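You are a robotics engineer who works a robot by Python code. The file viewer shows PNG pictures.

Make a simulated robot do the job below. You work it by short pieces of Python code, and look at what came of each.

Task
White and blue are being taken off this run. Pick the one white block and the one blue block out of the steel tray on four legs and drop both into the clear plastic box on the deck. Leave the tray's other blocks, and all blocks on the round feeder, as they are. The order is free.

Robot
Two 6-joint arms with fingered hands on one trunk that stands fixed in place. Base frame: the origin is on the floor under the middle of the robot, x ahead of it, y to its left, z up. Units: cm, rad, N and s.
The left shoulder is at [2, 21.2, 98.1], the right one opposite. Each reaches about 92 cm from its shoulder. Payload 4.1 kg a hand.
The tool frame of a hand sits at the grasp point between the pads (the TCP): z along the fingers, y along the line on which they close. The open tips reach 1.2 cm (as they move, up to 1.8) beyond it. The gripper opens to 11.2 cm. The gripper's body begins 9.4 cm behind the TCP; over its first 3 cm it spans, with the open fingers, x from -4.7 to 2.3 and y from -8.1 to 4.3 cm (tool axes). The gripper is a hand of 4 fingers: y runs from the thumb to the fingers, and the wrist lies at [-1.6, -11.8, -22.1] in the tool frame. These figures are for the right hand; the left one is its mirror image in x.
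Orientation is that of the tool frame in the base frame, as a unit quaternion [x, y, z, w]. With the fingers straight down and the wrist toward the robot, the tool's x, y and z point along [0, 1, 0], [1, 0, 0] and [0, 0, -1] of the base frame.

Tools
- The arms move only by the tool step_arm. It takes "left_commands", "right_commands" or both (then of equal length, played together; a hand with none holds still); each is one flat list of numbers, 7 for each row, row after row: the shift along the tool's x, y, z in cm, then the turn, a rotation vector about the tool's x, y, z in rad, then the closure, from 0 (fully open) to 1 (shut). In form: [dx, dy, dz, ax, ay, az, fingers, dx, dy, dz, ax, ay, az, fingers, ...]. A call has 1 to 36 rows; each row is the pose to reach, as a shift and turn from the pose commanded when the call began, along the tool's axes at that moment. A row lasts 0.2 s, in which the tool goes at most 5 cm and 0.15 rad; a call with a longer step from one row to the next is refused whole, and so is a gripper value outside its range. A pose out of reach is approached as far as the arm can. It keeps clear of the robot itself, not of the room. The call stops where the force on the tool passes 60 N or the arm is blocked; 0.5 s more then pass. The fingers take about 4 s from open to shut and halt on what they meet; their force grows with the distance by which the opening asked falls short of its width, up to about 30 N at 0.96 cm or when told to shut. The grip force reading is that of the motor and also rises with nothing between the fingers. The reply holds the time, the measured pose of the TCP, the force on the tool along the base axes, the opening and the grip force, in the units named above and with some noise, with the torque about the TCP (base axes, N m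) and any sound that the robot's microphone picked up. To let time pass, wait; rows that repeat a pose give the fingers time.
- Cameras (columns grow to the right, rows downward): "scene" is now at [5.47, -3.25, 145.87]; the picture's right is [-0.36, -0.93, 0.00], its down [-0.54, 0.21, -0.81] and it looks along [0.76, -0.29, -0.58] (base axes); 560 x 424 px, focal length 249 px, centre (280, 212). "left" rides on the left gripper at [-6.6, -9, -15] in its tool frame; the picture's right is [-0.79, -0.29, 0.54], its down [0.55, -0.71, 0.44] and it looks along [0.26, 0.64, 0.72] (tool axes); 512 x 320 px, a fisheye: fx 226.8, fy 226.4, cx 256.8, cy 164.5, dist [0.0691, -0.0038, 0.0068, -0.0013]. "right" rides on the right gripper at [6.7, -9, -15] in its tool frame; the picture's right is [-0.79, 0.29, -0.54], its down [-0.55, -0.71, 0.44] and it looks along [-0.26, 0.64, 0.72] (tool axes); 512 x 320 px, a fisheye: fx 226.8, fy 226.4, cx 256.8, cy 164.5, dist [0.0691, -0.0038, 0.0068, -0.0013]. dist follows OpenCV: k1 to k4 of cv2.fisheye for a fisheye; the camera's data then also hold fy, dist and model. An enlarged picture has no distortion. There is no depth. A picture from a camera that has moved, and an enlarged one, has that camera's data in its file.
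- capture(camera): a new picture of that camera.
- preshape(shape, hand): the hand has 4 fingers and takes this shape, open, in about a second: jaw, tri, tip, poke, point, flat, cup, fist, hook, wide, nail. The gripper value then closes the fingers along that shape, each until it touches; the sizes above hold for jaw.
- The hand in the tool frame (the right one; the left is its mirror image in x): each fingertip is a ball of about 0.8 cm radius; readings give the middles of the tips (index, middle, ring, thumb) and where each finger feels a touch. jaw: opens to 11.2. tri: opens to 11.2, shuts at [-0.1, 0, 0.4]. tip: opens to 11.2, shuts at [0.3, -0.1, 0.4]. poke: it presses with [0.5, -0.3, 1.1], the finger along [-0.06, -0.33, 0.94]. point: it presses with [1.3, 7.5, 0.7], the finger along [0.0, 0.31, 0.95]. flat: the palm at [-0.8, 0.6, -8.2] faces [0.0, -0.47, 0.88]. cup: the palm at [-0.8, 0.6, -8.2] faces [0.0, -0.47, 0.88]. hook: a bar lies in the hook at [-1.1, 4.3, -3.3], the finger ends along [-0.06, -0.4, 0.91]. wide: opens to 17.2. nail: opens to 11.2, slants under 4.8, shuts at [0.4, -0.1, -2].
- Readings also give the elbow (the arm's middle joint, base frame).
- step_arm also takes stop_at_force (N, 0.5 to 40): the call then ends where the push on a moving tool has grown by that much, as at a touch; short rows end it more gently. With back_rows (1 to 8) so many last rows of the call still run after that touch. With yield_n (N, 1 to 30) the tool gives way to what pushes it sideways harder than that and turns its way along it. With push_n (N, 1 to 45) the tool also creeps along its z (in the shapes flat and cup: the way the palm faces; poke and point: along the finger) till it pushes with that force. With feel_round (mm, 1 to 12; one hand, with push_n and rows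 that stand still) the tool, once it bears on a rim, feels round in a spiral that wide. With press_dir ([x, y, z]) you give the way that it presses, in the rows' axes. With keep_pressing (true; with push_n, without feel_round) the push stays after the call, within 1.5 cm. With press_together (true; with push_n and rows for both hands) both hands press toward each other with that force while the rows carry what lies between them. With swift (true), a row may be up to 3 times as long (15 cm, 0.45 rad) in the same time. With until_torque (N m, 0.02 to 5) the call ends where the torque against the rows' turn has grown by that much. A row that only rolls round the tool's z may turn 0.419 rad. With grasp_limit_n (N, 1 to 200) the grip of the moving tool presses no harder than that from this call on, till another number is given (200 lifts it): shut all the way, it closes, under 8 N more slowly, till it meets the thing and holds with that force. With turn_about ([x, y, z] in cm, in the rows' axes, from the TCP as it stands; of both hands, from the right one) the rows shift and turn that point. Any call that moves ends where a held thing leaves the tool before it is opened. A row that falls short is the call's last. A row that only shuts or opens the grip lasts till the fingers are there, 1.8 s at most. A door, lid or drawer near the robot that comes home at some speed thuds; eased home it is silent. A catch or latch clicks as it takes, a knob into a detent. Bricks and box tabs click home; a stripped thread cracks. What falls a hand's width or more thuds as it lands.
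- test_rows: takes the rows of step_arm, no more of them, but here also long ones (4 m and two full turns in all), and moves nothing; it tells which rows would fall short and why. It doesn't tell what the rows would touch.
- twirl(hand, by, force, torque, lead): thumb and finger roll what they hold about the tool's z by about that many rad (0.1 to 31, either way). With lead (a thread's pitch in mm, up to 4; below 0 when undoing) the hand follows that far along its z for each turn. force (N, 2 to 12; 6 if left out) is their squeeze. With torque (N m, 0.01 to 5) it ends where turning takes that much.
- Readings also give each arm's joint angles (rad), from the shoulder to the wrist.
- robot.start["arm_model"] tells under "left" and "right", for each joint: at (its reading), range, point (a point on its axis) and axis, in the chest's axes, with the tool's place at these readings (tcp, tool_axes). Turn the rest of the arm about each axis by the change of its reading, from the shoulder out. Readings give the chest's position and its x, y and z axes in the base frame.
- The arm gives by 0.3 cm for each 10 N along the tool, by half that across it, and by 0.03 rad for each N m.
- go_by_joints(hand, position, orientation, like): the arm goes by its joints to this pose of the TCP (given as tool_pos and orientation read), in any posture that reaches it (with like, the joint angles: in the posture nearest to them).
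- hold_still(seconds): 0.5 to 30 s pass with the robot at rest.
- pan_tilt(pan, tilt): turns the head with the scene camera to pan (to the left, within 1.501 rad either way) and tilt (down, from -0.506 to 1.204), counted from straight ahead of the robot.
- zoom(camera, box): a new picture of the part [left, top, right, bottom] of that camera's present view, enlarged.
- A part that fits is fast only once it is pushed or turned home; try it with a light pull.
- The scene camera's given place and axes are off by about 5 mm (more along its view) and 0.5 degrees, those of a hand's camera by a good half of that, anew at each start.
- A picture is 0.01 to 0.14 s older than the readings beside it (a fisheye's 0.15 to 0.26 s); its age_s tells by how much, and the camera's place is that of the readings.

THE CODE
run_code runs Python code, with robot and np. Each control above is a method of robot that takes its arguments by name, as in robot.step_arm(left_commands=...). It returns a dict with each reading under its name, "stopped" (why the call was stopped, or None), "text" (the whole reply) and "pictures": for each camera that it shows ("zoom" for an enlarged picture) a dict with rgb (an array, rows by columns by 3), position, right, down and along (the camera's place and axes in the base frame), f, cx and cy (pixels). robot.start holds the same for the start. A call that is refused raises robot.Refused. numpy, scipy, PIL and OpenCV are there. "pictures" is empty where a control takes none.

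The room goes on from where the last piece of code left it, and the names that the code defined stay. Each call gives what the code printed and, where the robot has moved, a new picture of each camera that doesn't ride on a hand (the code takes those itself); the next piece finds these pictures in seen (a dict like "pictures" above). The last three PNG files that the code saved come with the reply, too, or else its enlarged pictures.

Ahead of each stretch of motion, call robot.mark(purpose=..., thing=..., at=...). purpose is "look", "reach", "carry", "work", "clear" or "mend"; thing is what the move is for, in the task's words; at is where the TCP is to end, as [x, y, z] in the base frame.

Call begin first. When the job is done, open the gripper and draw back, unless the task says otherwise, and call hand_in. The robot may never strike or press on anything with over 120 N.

Request:
begin()

```text
The code runs in /workdir/runs/start0.
time_s: 0.0
left_tool_pos: [32.07, -0.96, 121.48]
left_orientation: [0.842, 0.539, 0.0, 0.0]
left_force: [-0.5, 0.5, -0.4]
left_ft_torque: [0.0, -0.01, 0.04]
left_grip_width: 11.16
left_finger_force: 0.0
left_shape: jaw
left_fingertips: [[-1.17, 6.3, 0.39], [1.11, 6.35, 0.27], [3.35, 6.4, -0.04], [-0.02, -6.43, 0.19]]
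left_joint angles: [-1.131, 0.093, 0.0, 1.707, -0.586, 1.176, 0.778]
left_elbow: [5.03, 27.88, 134.76]
right_tool_pos: [41.12, -46.82, 115.64]
right_orientation: [0.842, 0.54, 0.0, 0.0]
right_force: [0.6, -0.9, 0.6]
right_ft_torque: [0.0, 0.01, 0.0]
right_grip_width: 11.16
right_finger_force: 0.1
right_shape: jaw
right_fingertips: [[1.19, 6.3, 0.39], [-1.04, 6.4, 0.42], [-3.39, 6.38, 0.02], [0.07, -6.43, 0.17]]
right_joint angles: [0.077, -0.094, 0.0, 1.658, -0.609, 0.953, 0.443]
right_elbow: [2.05, -33.91, 133.07]
chest position: [-0.0, 0.03, 98.07]
chest axes: [[1.0, 0.0, 0.0], [0.0, 1.0, 0.0], [0.0, 0.0, 1.0]]
head pan, tilt: [-0.367, 0.62]
at 0 s; pictures: scene
```

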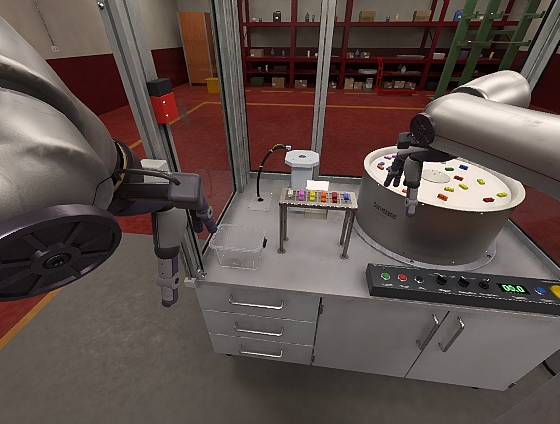

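```python
print(robot.start.keys())
print(robot.start['arm_model'])
p=robot.start['pictures']['scene']
print({k:v for k,v in p.items() if k!='rgb'})
z1=robot.zoom(camera='scene',box=[270,165,370,240])
z2=robot.zoom(camera='scene',box=[190,130,390,290])
z3=robot.zoom(camera='scene',box=[195,205,295,280])
print(z1['text'])
```

```text
dict_keys(['stopped', 'text', 'time_s', 'left_tool_pos', 'left_orientation', 'left_force', 'left_ft_torque', 'left_grip_width', 'left_finger_force', 'left_shape', 'left_fingertips', 'left_joint angles', 'left_elbow', 'right_tool_pos', 'right_orientation', 'right_force', 'right_ft_torque', 'right_grip_width', 'right_finger_force', 'right_shape', 'right_fingertips', 'right_joint angles', 'right_elbow', 'chest position', 'chest axes', 'head pan, tilt', 'pictures', 'arm_model'])
{'left': {'at': [-1.13062, 0.09163, 0.0, 1.70763, -0.58573, 1.17705, 0.77894], 'range': [[-2.25147, 2.25147], [-1.46608, 2.05949], [0.0, 0.0], [0.03491, 2.56563], [-2.86234, 2.86234], [-2.00713, 2.00713], [-3.00197, 3.00197]], 'point': [[2.0, 15.66, -15.14], [2.0, 21.19, 0.0], [2.44, 24.14, 10.76], [4.99, 27.82, 36.69], [9.07, 20.2, 41.07], [22.05, 5.49, 45.42], [25.88, 3.72, 39.83]], 'axis': [[0.0, 0.3429, 0.9394], [0.9047, 0.4003, -0.1461], [0.0, 0.0, 0.0], [0.9047, 0.4003, -0.1461], [-0.4151, 0.9054, -0.0893], [0.8072, 0.4118, 0.4228], [-0.5468, 0.2519, 0.7985]], 'slides': [False, False, False, False, False, False, False], 'tcp': [32.1, -0.96, 23.29], 'tool_axes': [[0.4183, 0.9083, -0.0002], [0.9083, -0.4183, 0.0003], [0.0002, -0.0003, -1.0]]}, 'right': {'at': [0.07627, -0.09407, 0.0, 1.65719, -0.60964, 0.95347, 0.44262], 'range': [[-2.25147, 2.25147], [-1.46608, 2.05949], [0.0, 0.0], [0.03491, 2.56563], [-2.86234, 2.86234], [-2.00713, 2.00713], [-3.00197, 3.00197]],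 'point': [[2.0, -15.66, -15.14], [2.0, -21.19, 0.0], [0.95, -24.93, 10.47], [2.12, -34.02, 35.13], [11.05, -35.93, 38.37], [29.67, -43.38, 39.62], [33.5, -45.14, 34.03]], 'axis': [[0.0, 0.3429, -0.9394], [0.0762, 0.9366, 0.3419], [0.0, 0.0, 0.0], [0.0762, 0.9366, 0.3419], [0.9971, -0.0742, -0.0189], [0.0668, 0.9639, -0.2577], [0.5467, -0.2514, -0.7987]], 'slides': [False, False, False, False, False, False, False], 'tcp': [41.09, -46.82, 17.49], 'tool_axes': [[0.4179, 0.9085, 0.0001], [0.9085, -0.4179, -0.0001], [-0.0001, 0.0001, -1.0]]}}
{'position': array([  5.47,  -3.25, 145.87]), 'right': array([-0.3588, -0.9334,  0.    ]), 'down': array([-0.5424,  0.2085, -0.8138]), 'along': array([ 0.7597, -0.292 , -0.5811]), 'f': 249.4, 'cx': 280.0, 'cy': 212.0, 'age_s': 0.024}
5.60 times; it has an f, cx and cy of its own
at 0 s; pictures: 002_zoom.png, 003_zoom.png, 004_zoom.png
```

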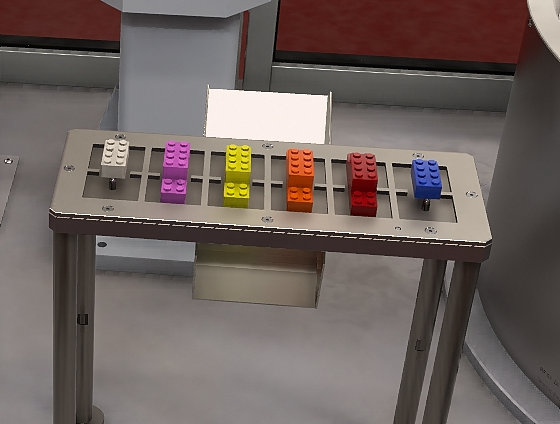

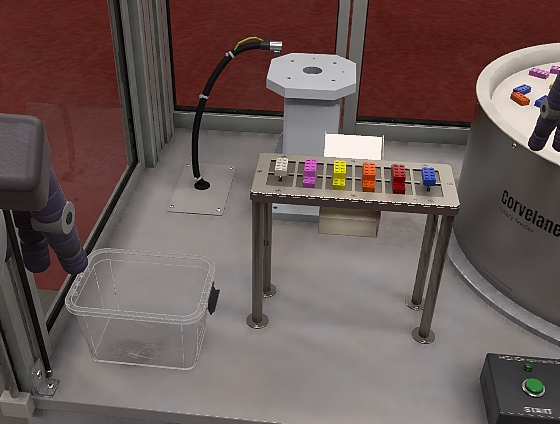

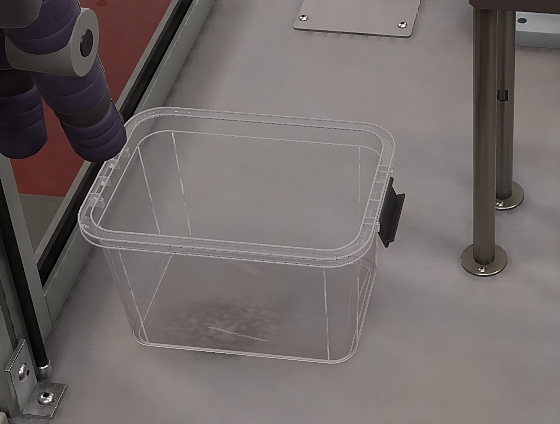

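```python
from PIL import Image
import cv2
def save(p,name,s=1):
    im=Image.fromarray(np.asarray(p['rgb']).astype(np.uint8))
    if s!=1: im=im.resize((int(im.width*s),int(im.height*s)),Image.LANCZOS)
    im.save(name)
L0=robot.capture(camera='left')['pictures']['left']
R0=robot.capture(camera='right')['pictures']['right']
S0=robot.capture(camera='scene')['pictures']['scene']
for p in (L0,R0): print({k:v for k,v in p.items() if k!='rgb'})
save(L0,'L0.png',2);save(R0,'R0.png',2);save(S0,'S0.png',2)
```

```text
{'position': array([ 21.15,  -3.23, 136.42]), 'right': array([-0.5917, -0.5999, -0.5385]), 'down': array([-0.4142,  0.7994, -0.4353]), 'along': array([ 0.6916, -0.0345, -0.7215]), 'f': 226.8, 'cx': 256.8, 'cy': 164.5, 'fy': 226.4, 'dist': array([ 0.0691, -0.0038,  0.0068, -0.0013]), 'model': 'fisheye', 'age_s': 0.204}
{'position': array([ 35.64, -37.08, 130.53]), 'right': array([-0.0713, -0.8401,  0.5376]), 'down': array([-0.8765, -0.2044, -0.4359]), 'along': array([ 0.4761, -0.5023, -0.7218]), 'f': 226.8, 'cx': 256.8, 'cy': 164.5, 'fy': 226.4, 'dist': array([ 0.0691, -0.0038,  0.0068, -0.0013]), 'model': 'fisheye', 'age_s': 0.186}
at 0 s; pictures: L0.png, R0.png, S0.png
```

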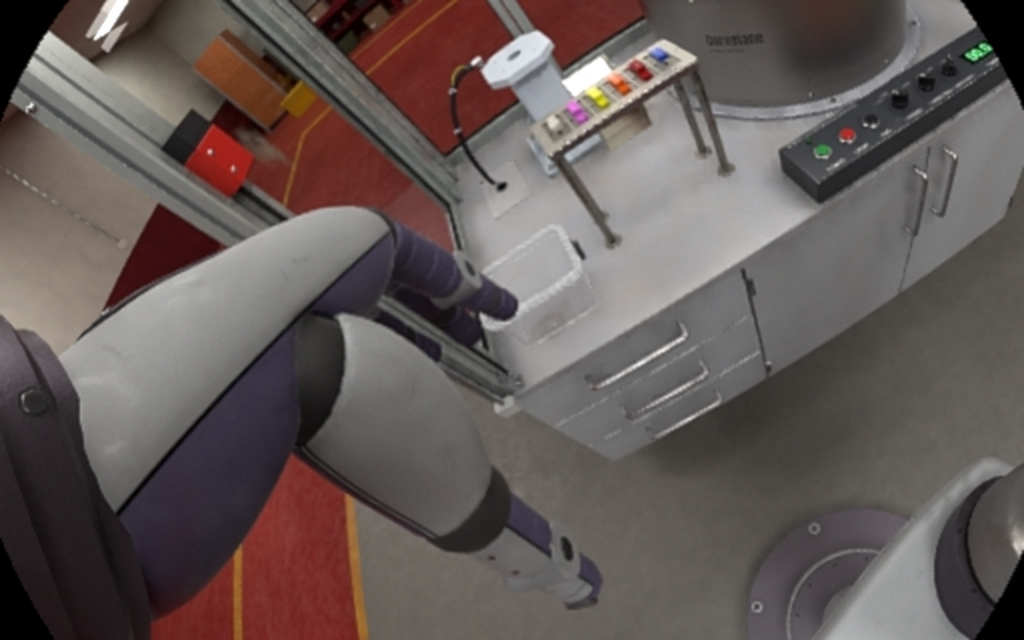

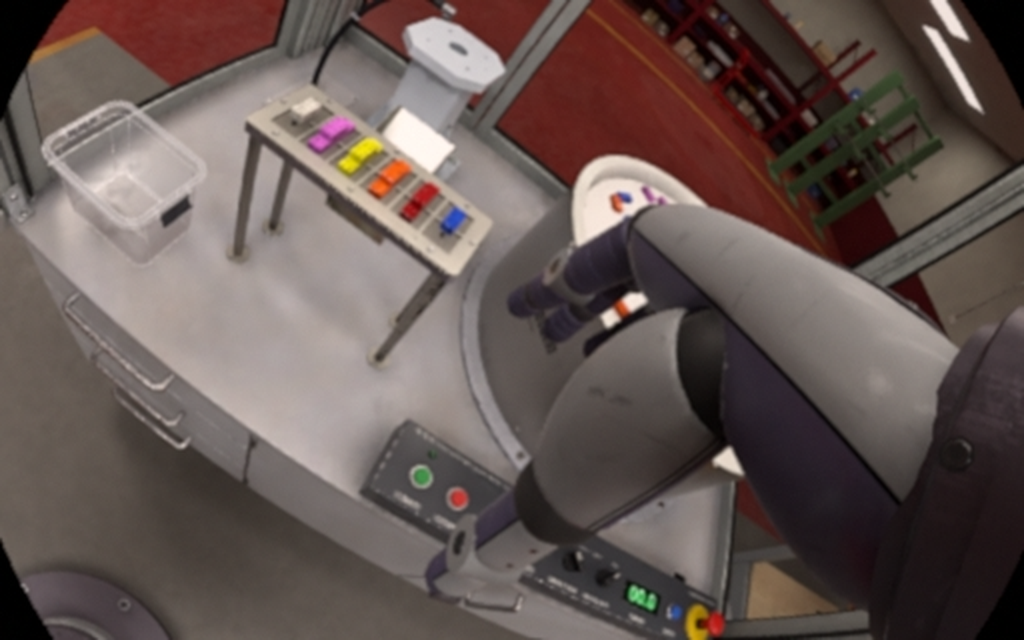

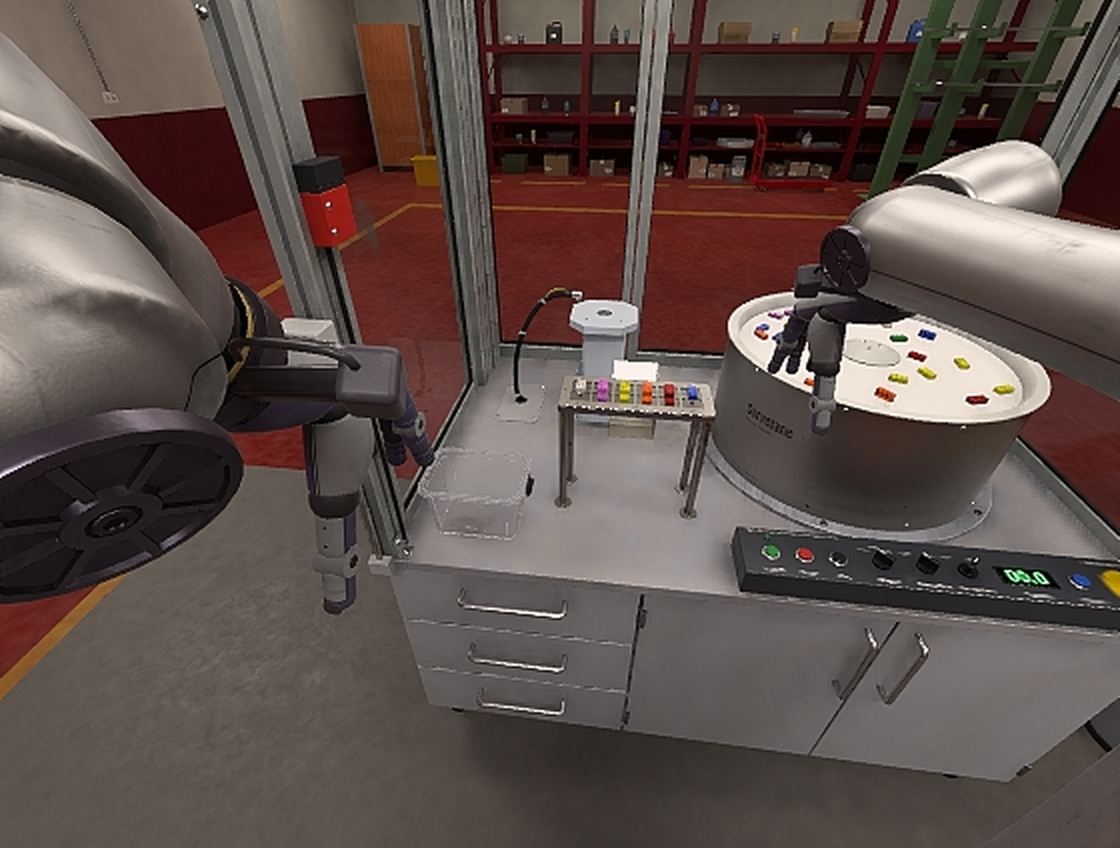

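```python
def zoom(cam,box,name=None,s=1):
    r=robot.zoom(camera=cam,box=box); p=r['pictures']['zoom']
    if name: save(p,name,s)
    return p
ZS=zoom('scene',[273,170,363,238],'ZS.png',2)
ZL=zoom('left',[255,10,365,90],'ZL.png',2)
ZR=zoom('right',[115,35,255,145],'ZR.png',2)
for p in (ZS,ZL,ZR): print(p['rgb'].shape,{k:v for k,v in p.items() if k!='rgb'})
```

```text
(424, 560, 3) {'position': array([  5.47,  -3.25, 145.87]), 'right': array([-0.3588, -0.9334,  0.    ]), 'down': array([-0.5424,  0.2085, -0.8138]), 'along': array([ 0.7597, -0.292 , -0.5811]), 'f': 1551.8, 'cx': 43.6, 'cy': 261.8, 'age_s': 0.024}
(512, 512, 3) {'position': array([ 21.15,  -3.23, 136.42]), 'right': array([-0.5917, -0.5999, -0.5385]), 'down': array([-0.4142,  0.7994, -0.4353]), 'along': array([ 0.6916, -0.0345, -0.7215]), 'f': 858.9, 'cx': 7.5, 'cy': 761.9, 'age_s': 0.204}
(512, 512, 3) {'position': array([ 35.64, -37.08, 130.53]), 'right': array([-0.0713, -0.8401,  0.5376]), 'down': array([-0.8765, -0.2044, -0.4359]), 'along': array([ 0.4761, -0.5023, -0.7218]), 'f': 666.6, 'cx': 517.1, 'cy': 521.2, 'age_s': 0.186}
at 0 s; pictures: ZS.png, ZL.png, ZR.png
```

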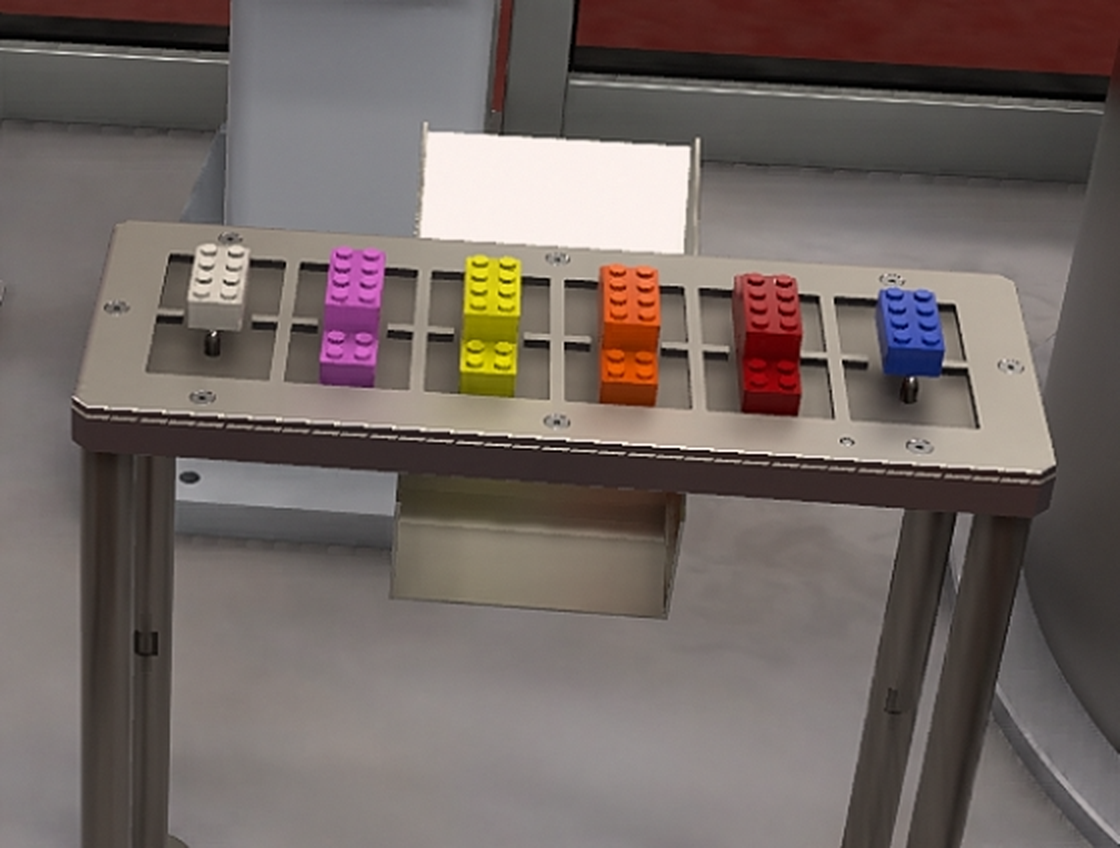

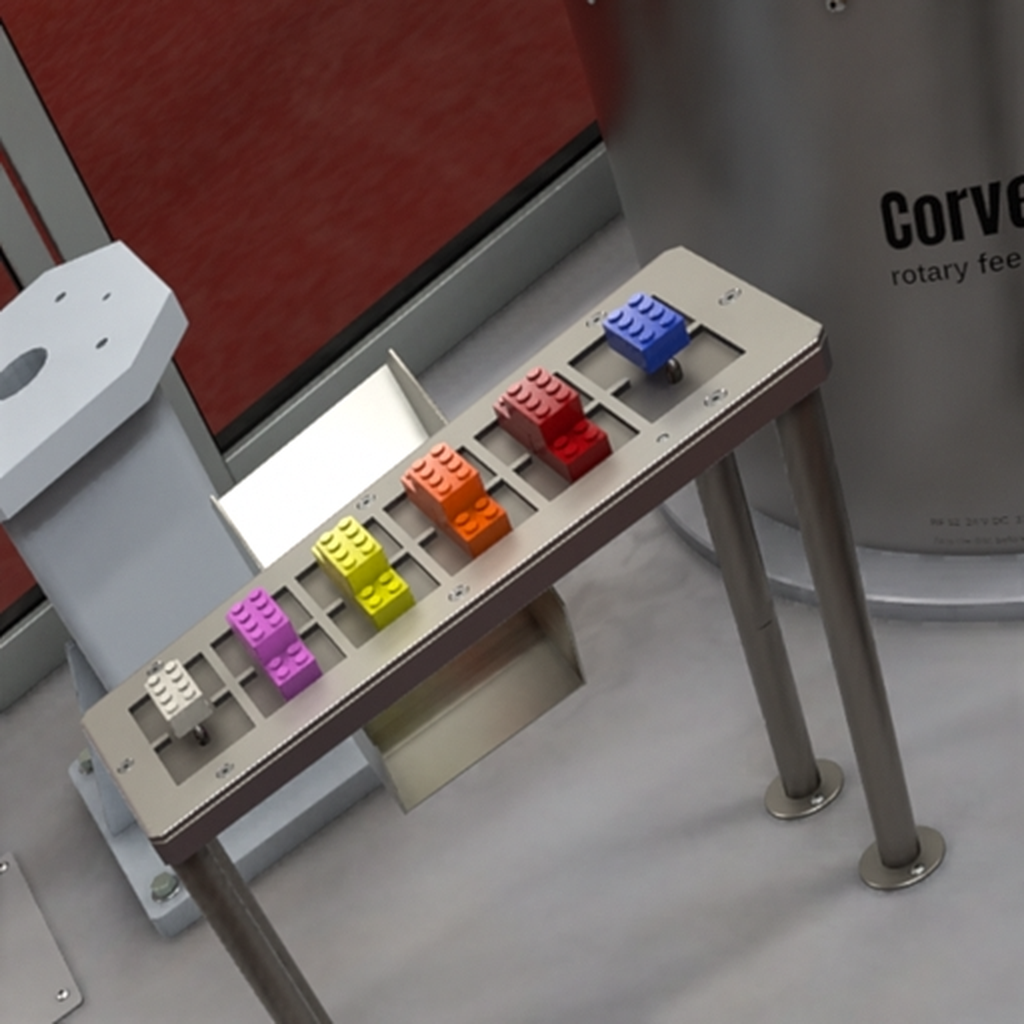

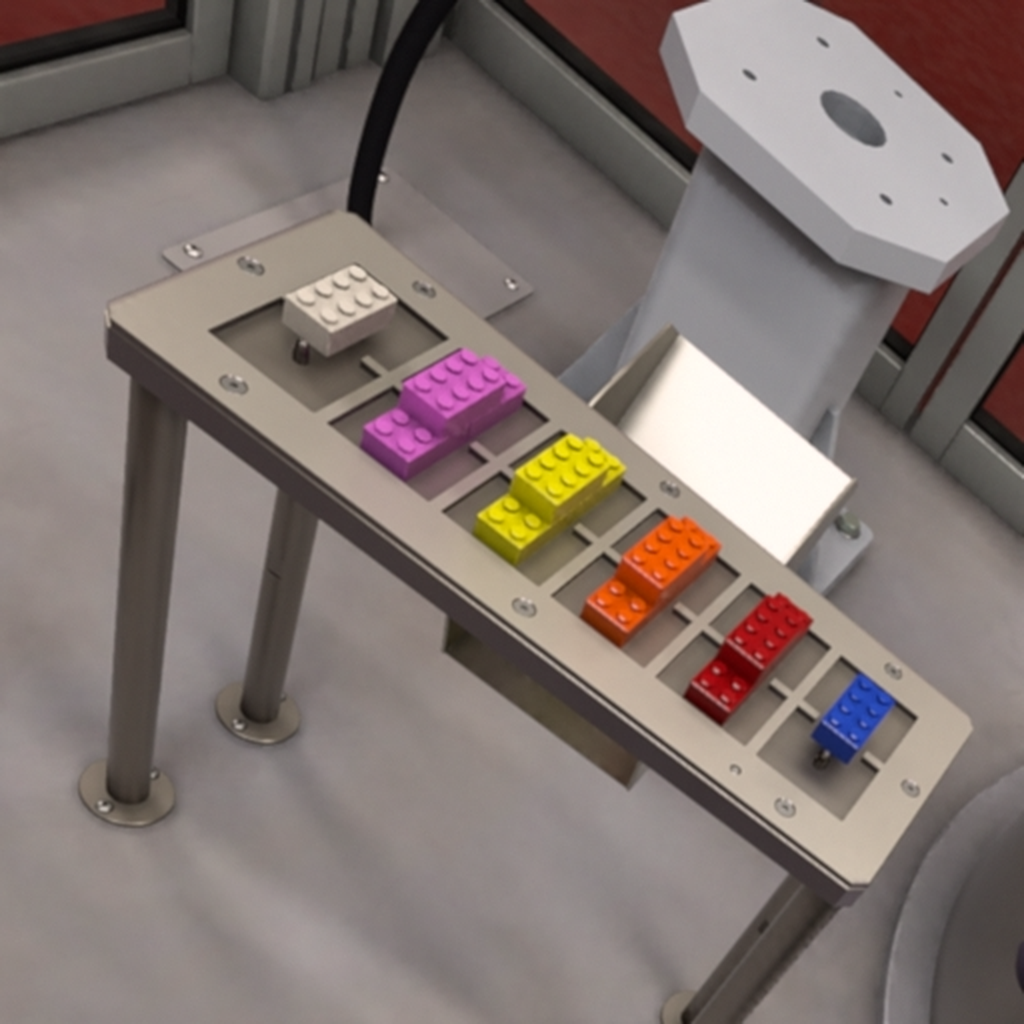

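```python
def ray(p,u,v,s=1):
    if s!=1: u=u/s; v=v/s
    x=(u-p['cx'])/p['f']; y=(v-p['cy'])/p.get('fy',p['f'])
    if p.get('model')=='fisheye':
        K=np.array([[p['f'],0,p['cx']],[0,p['fy'],p['cy']],[0,0,1]])
        x,y=cv2.fisheye.undistortPoints(np.array([[[u,v]]],float),K,np.array(p['dist'],float))[0,0]
    d=np.array(p['right'])*x+np.array(p['down'])*y+np.array(p['along'])
    return np.array(p['position'],float),d/np.linalg.norm(d)
def tri(rays):
    A=np.zeros((3,3));b=np.zeros(3)
    for o,d in rays:
        M=np.eye(3)-np.outer(d,d);A+=M;b+=M@o
    X=np.linalg.solve(A,b)
    return X,[round(float(np.linalg.norm(np.cross(X-o,d))),2) for o,d in rays]
def onz(r,z):
    o,d=r; return o+d*(z-o[2])/d[2]
def proj(p,X,s=1):
    X=np.atleast_2d(X)-np.array(p['position'])
    c=np.stack([X@np.array(p['right']),X@np.array(p['down']),X@np.array(p['along'])],1)
    if p.get('model')=='fisheye':
        r=np.hypot(c[:,0],c[:,1]);th=np.arctan2(r,c[:,2]);k=p['dist']
        td=th*(1+k[0]*th**2+k[1]*th**4+k[2]*th**6+k[3]*th**8)
        return s*np.stack([p['cx']+p['f']*td*c[:,0]/r,p['cy']+p['fy']*td*c[:,1]/r],1)
    return s*np.stack([p['cx']+p['f']*c[:,0]/c[:,2],p['cy']+p['f']*c[:,1]/c[:,2]],1)
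np.set_printoptions(precision=2,suppress=True,linewidth=150)
F={'left':[(117,307),(125,765),(250,265)],'bl':[(230,238),(155,667),(424,289)],'bm':[(557,258),(366,501),(669,488)],'br':[(891,279),(596,319),(893,670)],
'right':[(1010,366),(730,296),(910,787)],'fr':[(919,446),(715,397),(785,806)],'fm':[(556,421),(458,592),(524,606)],'fl':[(202,397),(225,770),(233,383)],
'white':[(219,274),(173,688),(340,296)],'blue':[(910,317),(644,319),(855,708)]}
P={}
for k,v in F.items():
    X,e=tri([ray(p,*uv,2) for p,uv in zip((ZS,ZL,ZR),v)]);P[k]=X;print(k,X,e)
d=P['right']-P['left'];print(d,np.linalg.norm(d),np.arctan2(d[0],-d[1]))
BS=zoom('scene',[195,205,295,280],'BS.png',2)
BL=zoom('left',[225,100,315,185],'BL.png',2)
BR=zoom('right',[10,40,120,140],'BR.png',2)
```

```text
left [ 78.68 -32.42  97.64] [0.14, 0.1, 0.08]
bl [ 81.2  -37.17  97.67] [0.17, 0.11, 0.1]
bm [ 76.54 -45.99  97.66] [0.16, 0.11, 0.13]
br [ 71.9  -54.85  97.62] [0.18, 0.13, 0.15]
right [ 66.58 -55.44  97.58] [0.19, 0.15, 0.16]
fr [ 64.04 -50.73  97.51] [0.2, 0.16, 0.13]
fm [ 68.71 -41.84  97.55] [0.18, 0.15, 0.1]
fl [ 73.34 -32.96  97.58] [0.16, 0.13, 0.09]
white [ 77.08 -35.02  99.13] [0.16, 0.12, 0.1]
blue [ 67.59 -52.44  99.29] [0.18, 0.16, 0.17]
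[-12.11 -23.01  -0.07] 26.004349819378138 -0.484359322669085
at 0 s; pictures: BS.png, BL.png, BR.png
```

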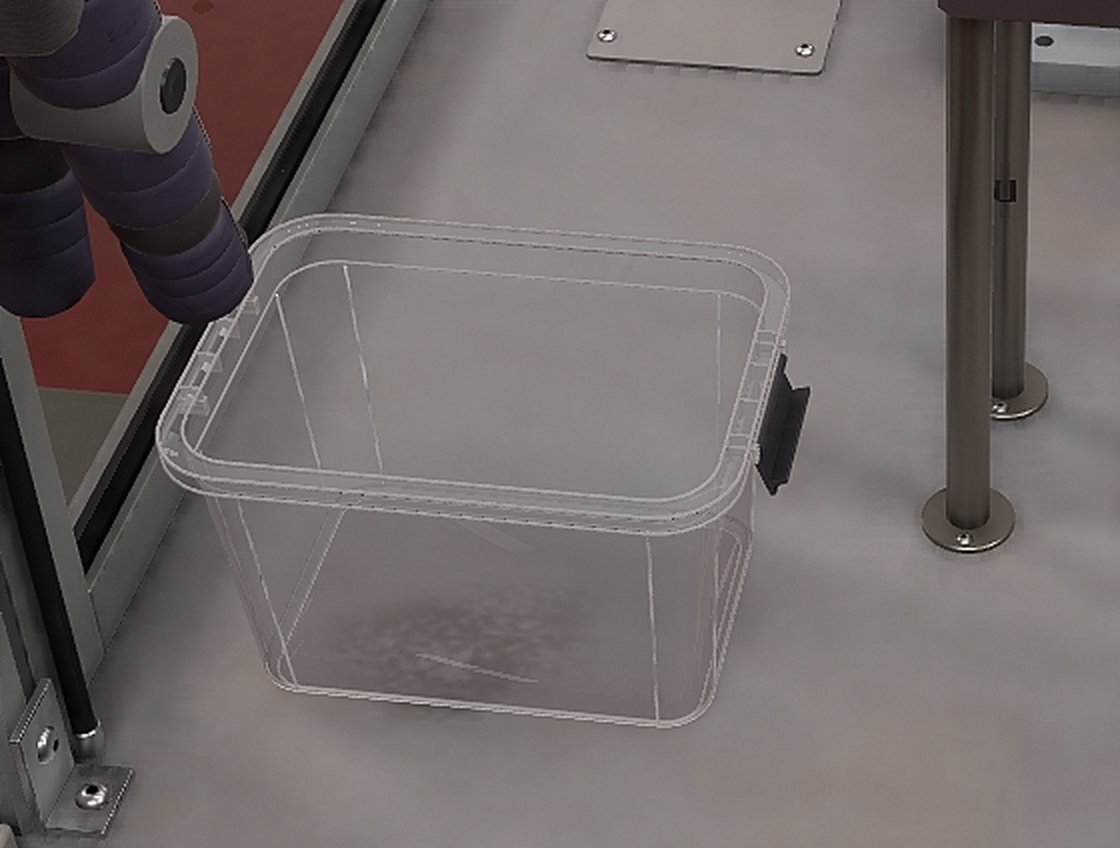

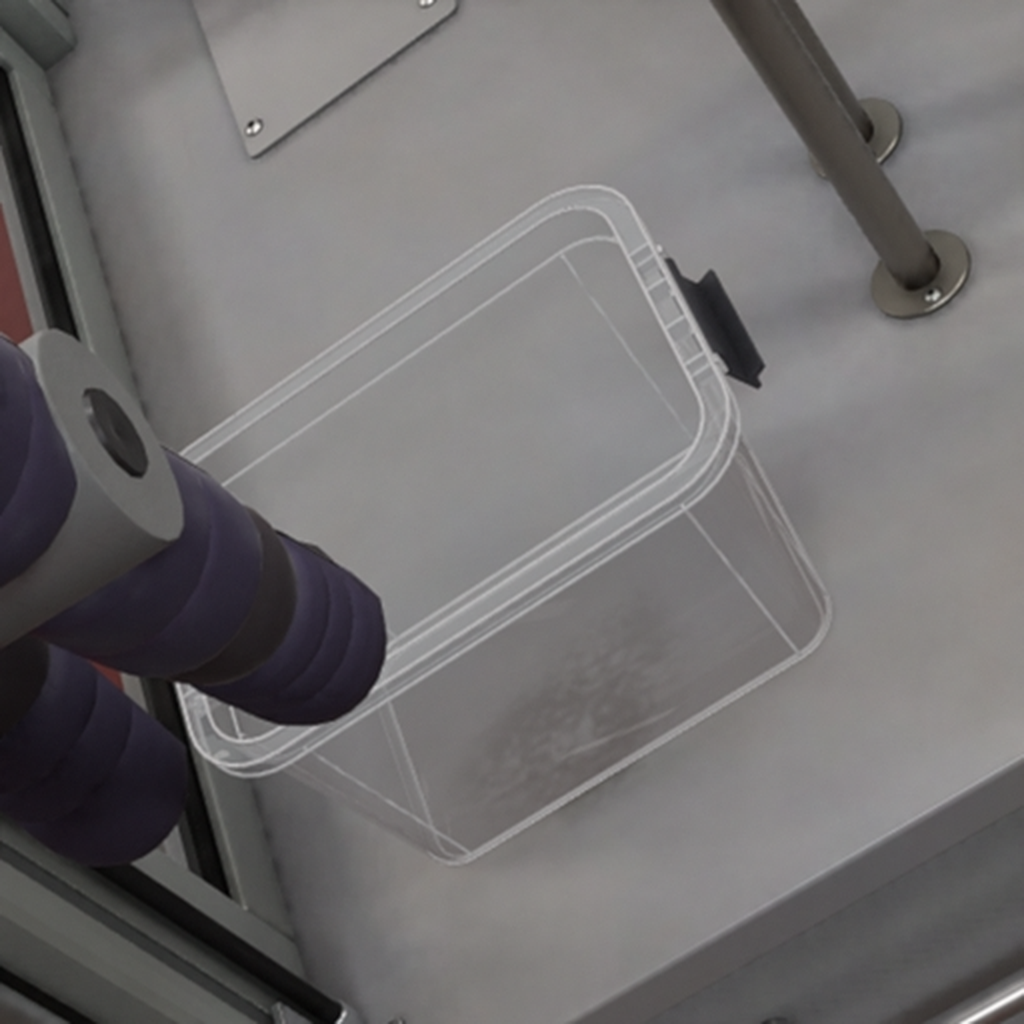

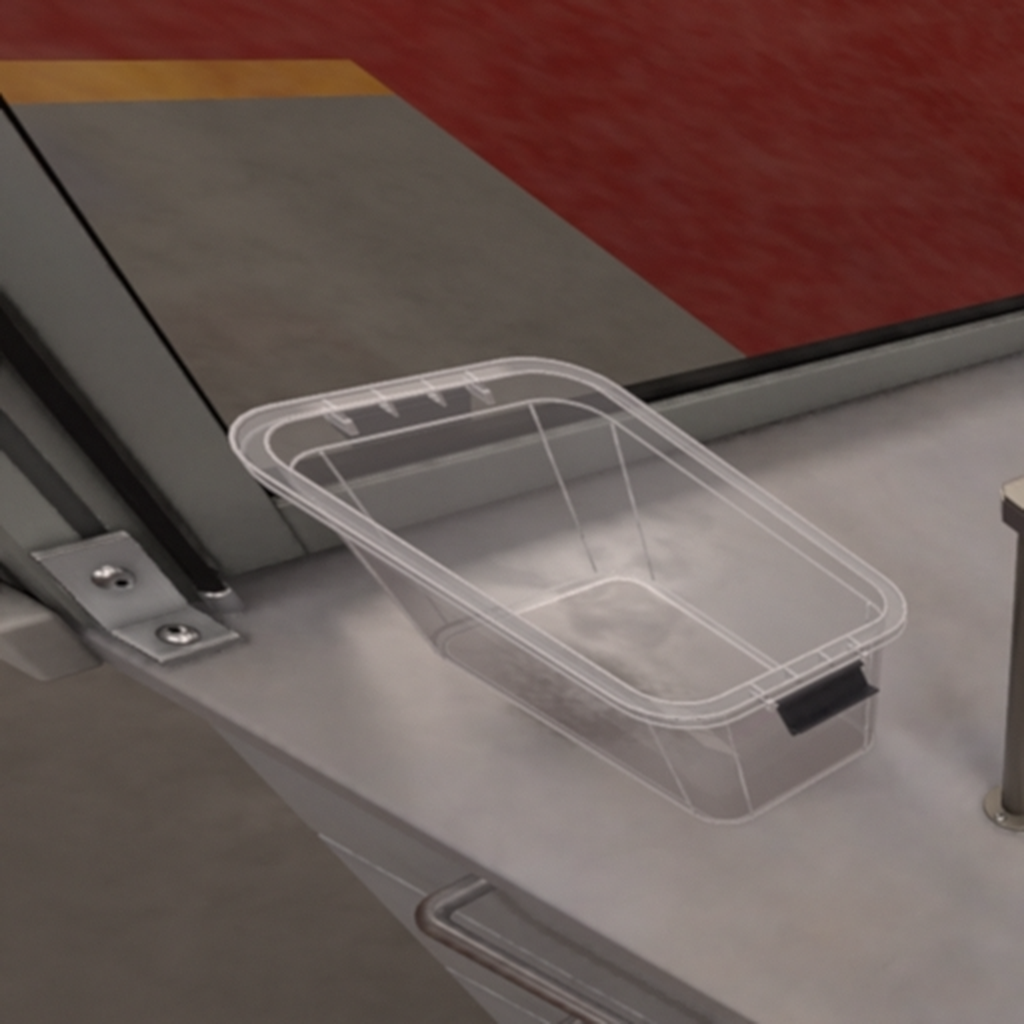

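```python
G={'l1':[(784,354),(667,258),(861,661)],'l2':[(755,462),(727,373),(777,703)],'l3':[(773,494),(760,387),(793,736)],'l4':[(810,387),(712,269),(878,690)],'foot':[(965,541),(933,296),(1000,820)],
'botfr':[(659,724),(800,653),(692,808)],'botfl':[(297,690),(470,855),(445,660)]}
for k,v in G.items():
    X,e=tri([ray(p,*uv,2) for p,uv in zip((BS,BL,BR),v)]);P[k]=X;print(k,X,e)
print('brk',tri([ray(BS,92,797,2),ray(BR,178,634,2)]), tri([ray(BS,47,744,2),ray(BR,112,578,2)]))
print('inner corner line top',tri([ray(BS,345,265,2),ray(BR,613,421,2)]),tri([ray(BS,278,293,2),ray(BR,532,405,2)]))
for z in (84,85,86,87,88):
    print(z,'S',[onz(ray(BS,*uv,2),z)[:2] for uv in [(290,222),(775,262),(715,508),(168,462)]])
    print(z,'R',[onz(ray(BR,*uv,2),z)[:2] for uv in [(560,362),(905,605),(680,718),(233,428)]])
A1=zoom('scene',[90,0,300,300],'A1.png',2)
A2=zoom('scene',[270,120,540,300],'A2.png',2)
```

```text
l1 [ 74.57 -23.79  83.27] [0.1, 0.1, 0.03]
l2 [ 70.77 -21.5   82.47] [0.12, 0.28, 0.31]
l3 [ 70.45 -22.01  81.01] [0.13, 0.13, 0.03]
l4 [ 74.12 -24.54  81.9 ] [0.1, 0.11, 0.04]
foot [ 74.21 -30.28  72.43] [0.09, 0.08, 0.02]
botfr [ 69.63 -17.24  72.81] [0.14, 0.19, 0.26]
botfl [75.65 -5.98 72.55] [0.04, 0.06, 0.07]
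brk (array([73.28,  1.26, 72.64]), [0.04, 0.04]) (array([73.69,  2.19, 75.17]), [0.05, 0.05])
inner corner line top (array([ 85.67, -10.79,  82.53]), [0.06, 0.06]) (array([84.73, -8.28, 82.64]), [0.0, 0.0])
84 S [array([86.83, -9.26]), array([ 78.49, -24.69]), array([ 67.55, -19.14]), array([75.84, -3.4 ])]
84 R [array([86.83, -8.82]), array([ 78.67, -24.65]), array([ 67.77, -19.19]), array([76.23, -3.23])]
85 S [array([85.51, -9.16]), array([ 77.31, -24.34]), array([ 66.55, -18.88]), array([74.7, -3.4])]
85 R [array([85.73, -9.43]), array([ 77.75, -24.91]), array([ 67.08, -19.57]), array([75.36, -3.96])]
86 S [array([84.2 , -9.06]), array([ 76.13, -23.99]), array([ 65.54, -18.62]), array([73.56, -3.4 ])]
86 R [array([ 84.63, -10.04]), array([ 76.82, -25.18]), array([ 66.39, -19.96]), array([74.49, -4.69])]
87 S [array([82.88, -8.97]), array([ 74.95, -23.65]), array([ 64.54, -18.37]), array([72.43, -3.39])]
87 R [array([ 83.53, -10.64]), array([ 75.9 , -25.45]), array([ 65.7 , -20.34]), array([73.62, -5.41])]
88 S [array([81.57, -8.87]), array([ 73.77, -23.3 ]), array([ 63.54, -18.11]), array([71.29, -3.39])]
88 R [array([ 82.43, -11.25]), array([ 74.97, -25.72]), array([ 65.01, -20.73]), array([72.74, -6.14])]
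at 0 s; pictures: A1.png, A2.png
```

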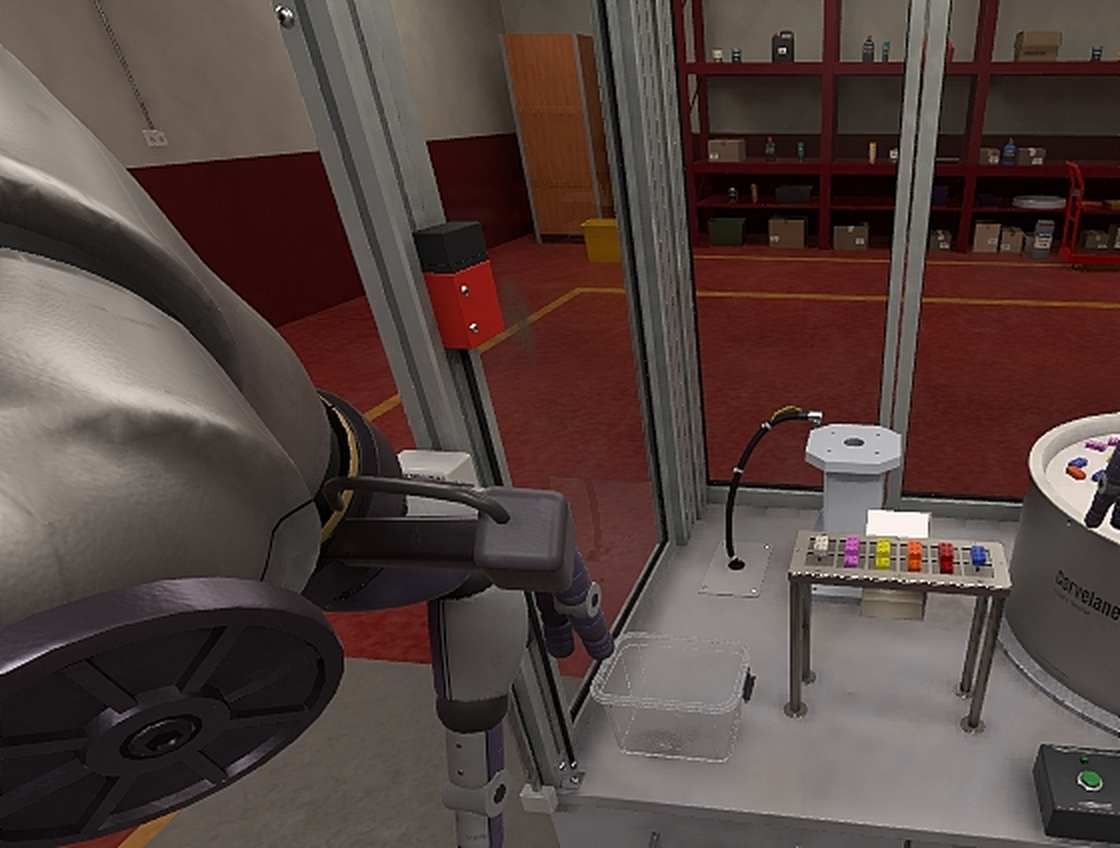

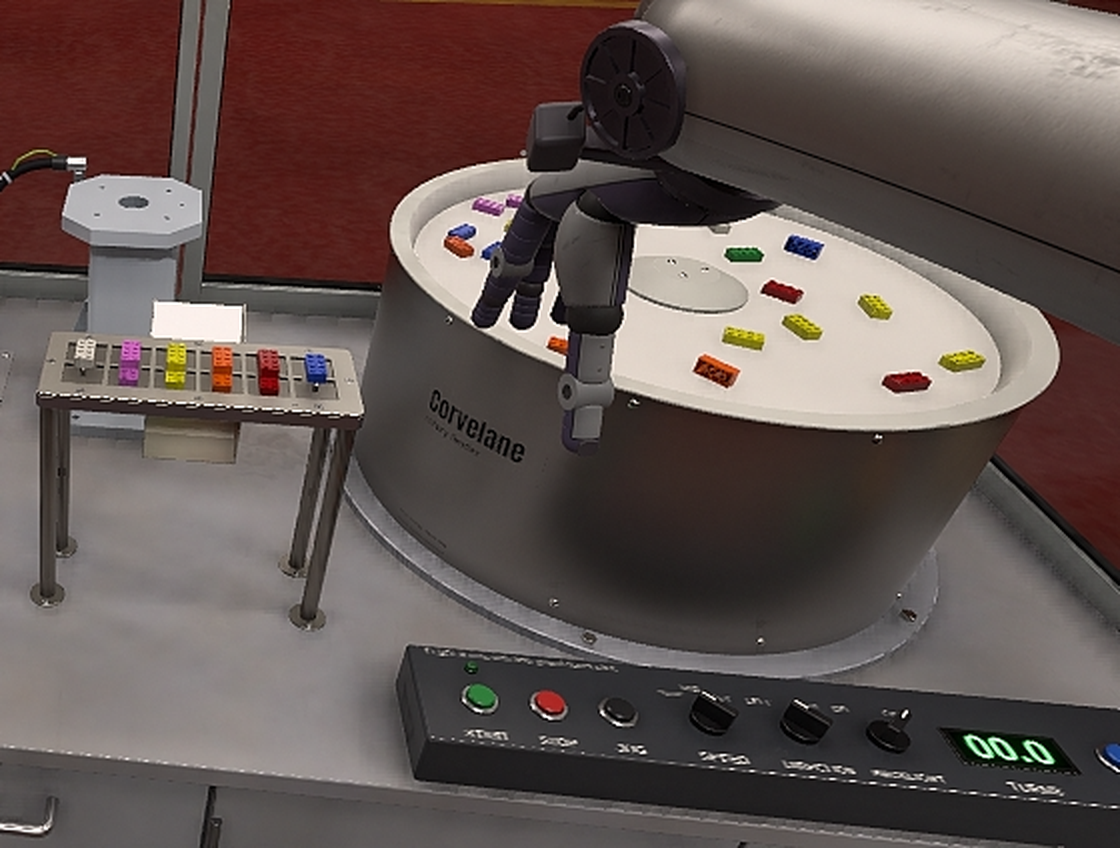

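```python
def zat(cam,p0,X,h):
    u,v=proj(p0,X)[0]
    return zoom(cam,[u-h,v-h,u+h,v+h])
def mosaic(ps,name,s=1):
    ims=[np.asarray(p['rgb']).astype(np.uint8) for p in ps]
    H=max(i.shape[0] for i in ims)
    ims=[np.pad(i,((0,H-i.shape[0]),(0,0),(0,0))) for i in ims]
    save({'rgb':np.hstack(ims)},name,s)
WR=zat('right',R0,P['white'],20);BRr=zat('right',R0,P['blue'],20)
WL=zat('left',L0,P['white'],16);BLl=zat('left',L0,P['blue'],16)
WS=zat('scene',S0,P['white'],14);BSs=zat('scene',S0,P['blue'],14)
mosaic([WR,BRr],'m1.png');mosaic([WL,BLl],'m2.png');mosaic([WS,BSs],'m3.png')
```

```text
at 0 s; pictures: m1.png, m2.png, m3.png
```

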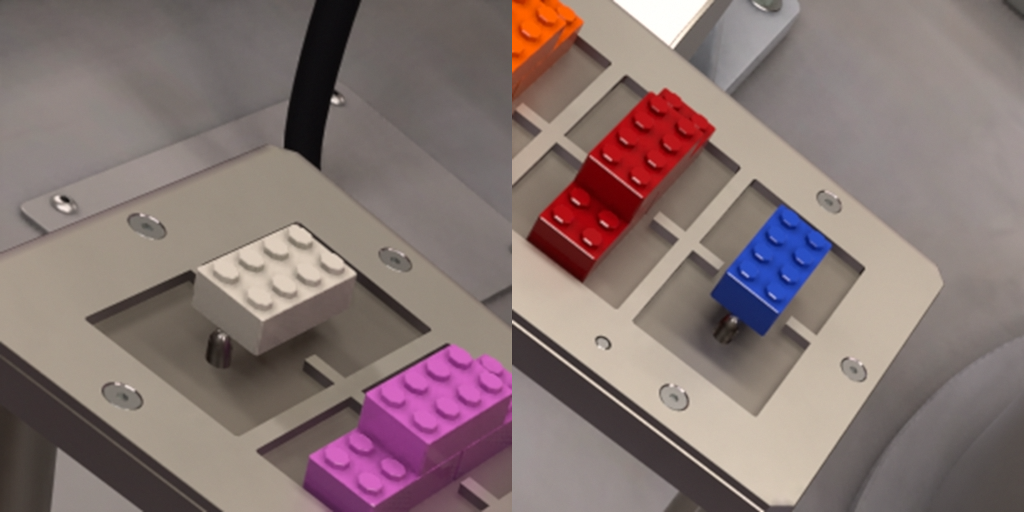

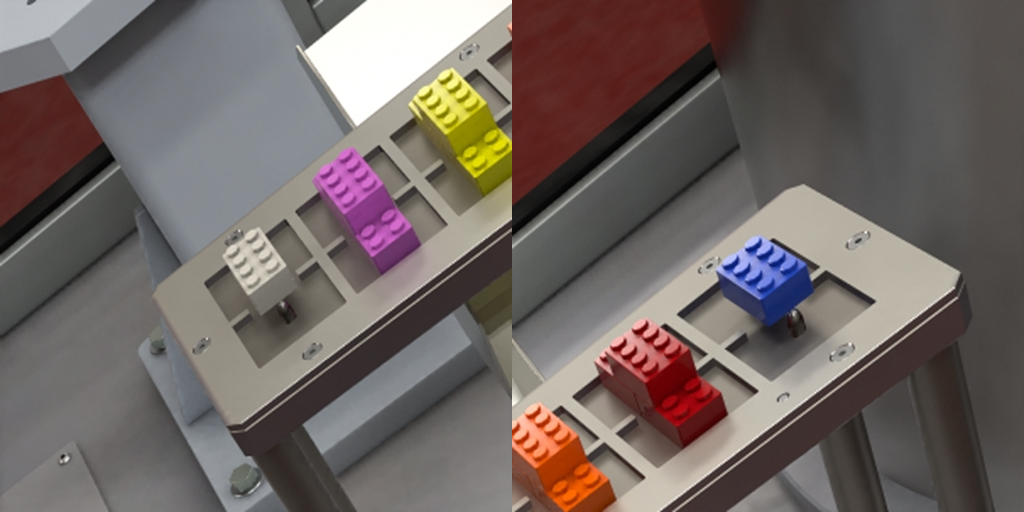

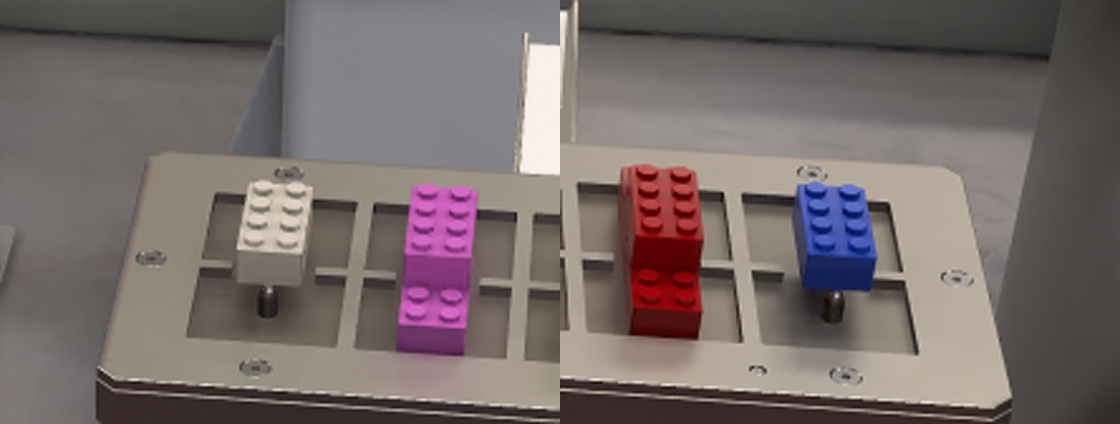

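```python
U=(P['right']-P['left']);U[2]=0;U/=np.linalg.norm(U);V=np.array([-U[1],U[0],0]);print(U,V)
C0=(P['right']+P['left'])/2
def tc(X): return np.array([(X-C0)@U,(X-C0)@V,X[2]])
w=[[(253,239),(251,280),(226,271)],[(262,188),(231,250),(300,235)],[(287,240),(271,266),(259,296)],[(296,189),(251,235),(332,260)]]
Xs=[]
for v in w:
    X,e=tri([ray(p,*uv) for p,uv in zip((WS,WL,WR),v)]);Xs.append(X);print(X,tc(X),e)
Wc=np.mean(Xs,0);print('white',Wc,tc(Wc))
for n,v in {'pinbase':[(267,313),(290,317),(219,361)],'pintop':[(267,288),(282,302),(221,333)],'botFR':[(303,284),(298,289),(258,351)],'topFR':[(303,252),(287,267),(260,317)]}.items():
    X,e=tri([ray(p,*uv) for p,uv in zip((WS,WL,WR),v)]);print(n,X,tc(X),e)
b=[[(824-560,242),(762-512,279),(737-512,272)],[(815-560,190),(733-512,259),(786-512,218)],[(860-560,244),(786-512,262),(765-512,292)],[(850-560,192),(757-512,242),(813-512,238)]]
Xs=[]
for v in b:
    X,e=tri([ray(p,*uv) for p,uv in zip((BSs,BLl,BRr),v)]);Xs.append(X);print(X,tc(X),e)
Bc=np.mean(Xs,0);print('blue',Bc,tc(Bc))
for n,v in {'pinbase':[(832-560,317),(797-512,331),(723-512,336)],'botFR':[(871-560,290),(812-512,294),(763-512,334)],'topFR':[(877-560,259),(809-512,267),(770-512,313)]}.items():
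    X,e=tri([ray(p,*uv) for p,uv in zip((BSs,BLl,BRr),v)]);print(n,X,tc(X),e)
# chute and pedestal
for n,v in {'chuteL':[(425,124),(211,497),(672,325)],'chuteR':[(697,140),(391,350),(857,482)]}.items():
    X,e=tri([ray(p,*uv,2) for p,uv in zip((ZS,ZL,ZR),v)]);print(n,X,tc(X),e)
X,e=tri([ray(A2,132,202,2),ray(ZR,853,118,2),ray(ZL,15,372,2)]);print('ped',X,tc(X),e)
import inspect
print([m for m in dir(robot) if not m.startswith('_')])
```

```text
[-0.47 -0.88  0.  ] [ 0.88 -0.47  0.  ]
[ 76.48 -34.18  99.07] [-10.43  -1.13  99.07] [0.17, 0.12, 0.07]
[ 78.56 -35.28  99.11] [-10.42   1.23  99.11] [0.18, 0.12, 0.1]
[ 76.09 -34.88  99.08] [-9.62 -1.15 99.08] [0.15, 0.1, 0.1]
[ 78.13 -35.99  99.15] [-9.59  1.17 99.15] [0.16, 0.11, 0.12]
white [ 77.32 -35.08  99.1 ] [-10.01   0.03  99.1 ]
pinbase [ 75.91 -34.37  97.26] [-9.99 -1.55 97.26] [0.18, 0.14, 0.07]
pintop [ 75.81 -34.32  98.02] [-9.98 -1.66 98.02] [0.18, 0.14, 0.09]
botFR [ 75.66 -35.09  98.01] [-9.24 -1.43 98.01] [0.09, 0.09, 0.15]
topFR [ 75.46 -35.01  99.04] [-9.22 -1.65 99.04] [0.11, 0.1, 0.13]
[ 66.58 -51.39  99.52] [ 9.41 -1.88 99.52] [0.21, 0.17, 0.04]
[ 68.88 -52.73  99.31] [ 9.54  0.78 99.31] [0.22, 0.15, 0.17]
[ 66.25 -52.12  99.49] [10.22 -1.83 99.49] [0.2, 0.13, 0.08]
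[ 68.52 -53.46  99.29] [10.35  0.8  99.29] [0.21, 0.17, 0.21]
blue [ 67.56 -52.42  99.41] [ 9.88 -0.53 99.41]
pinbase [ 66.61 -52.07  97.22] [10.01 -1.54 97.22] [0.18, 0.13, 0.1]
botFR [ 66.37 -52.81  97.92] [10.77 -1.4  97.92] [0.15, 0.11, 0.14]
topFR [ 65.85 -52.39  99.17] [10.64 -2.06 99.17] [0.13, 0.13, 0.17]
chuteL [ 84.53 -45.37  98.38] [-4.27 11.2  98.38] [0.16, 0.09, 0.11]
chuteR [ 80.46 -53.06  98.37] [ 4.44 11.18 98.37] [0.19, 0.12, 0.12]
ped [105.41 -52.77  98.98] [-7.44 33.13 98.98] [0.21, 0.11, 0.1]
['Refused', 'start']
at 0 s; pictures: none, as the robot has not moved
```

```python
def T(u,v,z): 
    X=C0+U*u+V*v; X=X.copy(); X[2]=z; return X
def overlay(p,c,s=2,ztop=98.95):
    im=cv2.resize(np.asarray(p['rgb']).astype(np.uint8),None,fx=s,fy=s,interpolation=cv2.INTER_CUBIC)
    for z in (ztop,ztop-.96):
        q=proj(p,[T(c[0]+a,c[1]+b,z) for a,b in [(-.79,-1.59),(.79,-1.59),(.79,1.59),(-.79,1.59)]],s)
        cv2.polylines(im,[np.round(q).astype(np.int32)],True,(0,255,0),1)
    for a in (-.4,.4):
        for b in (-1.2,-.4,.4,1.2):
            q=proj(p,T(c[0]+a,c[1]+b,ztop+.17),s)[0]
            cv2.circle(im,tuple(int(round(x)) for x in q),2,(255,0,0),-1)
    h,w=im.shape[:2];q=proj(p,T(c[0],c[1],ztop),s)[0].astype(int)
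    return {'rgb':im[max(0,q[1]-220):q[1]+220,max(0,q[0]-220):q[0]+220]}
mosaic([overlay(p,(-10,0)) for p in (WS,WL,WR)],'o1.png')
mosaic([overlay(p,(10,0)) for p in (BSs,BLl,BRr)],'o2.png')
from scipy.spatial.transform import Rotation as Rot
st=robot.start
cur_p=np.array(st['right_tool_pos']);cur_R=Rot.from_quat(st['right_orientation'])
def row(p,R,g,p0=None,R0_=None):
    p0=cur_p if p0 is None else p0; R0_=cur_R if R0_ is None else R0_
    return list(R0_.inv().apply(np.array(p)-p0))+list((R0_.inv()*R).as_rotvec())+[g]
Z=np.array([0,0,1.])
Rg=Rot.from_matrix(np.stack([np.cross(V,-Z),V,-Z],1))
print(Rg.as_quat(),cur_R.as_quat())
for n,pts in {'blue':[T(10,0,108),T(10,0,98.8)],'white':[T(-10,0,108),T(-10,0,98.8)],'box':[T(-10,0,106),[77,-14,104],[77,-14,88],[77,-14,82],[77,-14,78]]}.items():
    r=robot.test_rows(right_commands=[float(x) for p in pts for x in row(p,Rg,0)])
    print(n,r['text'])
```

```text
[ 0.86  0.52 -0.    0.  ] [0.84 0.54 0.   0.  ]
blue right hand would fall short: row 1, 2 (row 1: the arm is stretched; short by 3.6 cm and 0.0 rad; another posture of the arm reaches the last pose)
right fingertips at the last pose, as now bent (base frame): [[74.1, -54.7, 98.3], [73.1, -56.8, 98.3], [72.0, -58.8, 98.7], [62.3, -49.8, 98.5]]
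white right hand would fall short: row 1, 2 (row 1: the arm is stretched; short by 8.3 cm and 0.0 rad; no clear posture reaches the last pose from here; it does with the tool turned by [0.157, -0.506, 0.0] rad about the base axes)
right fingertips at the last pose, as now bent (base frame): [[83.4, -37.0, 98.3], [82.4, -39.1, 98.3], [81.3, -41.1, 98.7], [71.6, -32.1, 98.5]]
box right hand would fall short: row 1, 2, 3 (row 1: the arm is stretched; short by 7.2 cm and 0.0 rad; another posture of the arm reaches the last pose)
right fingertips at the last pose, as now bent (base frame): [[83.1, -15.9, 77.5], [82.1, -18.0, 77.5], [81.1, -20.0, 77.9], [71.3, -11.0, 77.7]]
at 0 s; pictures: scene, o1.png, o2.png
```

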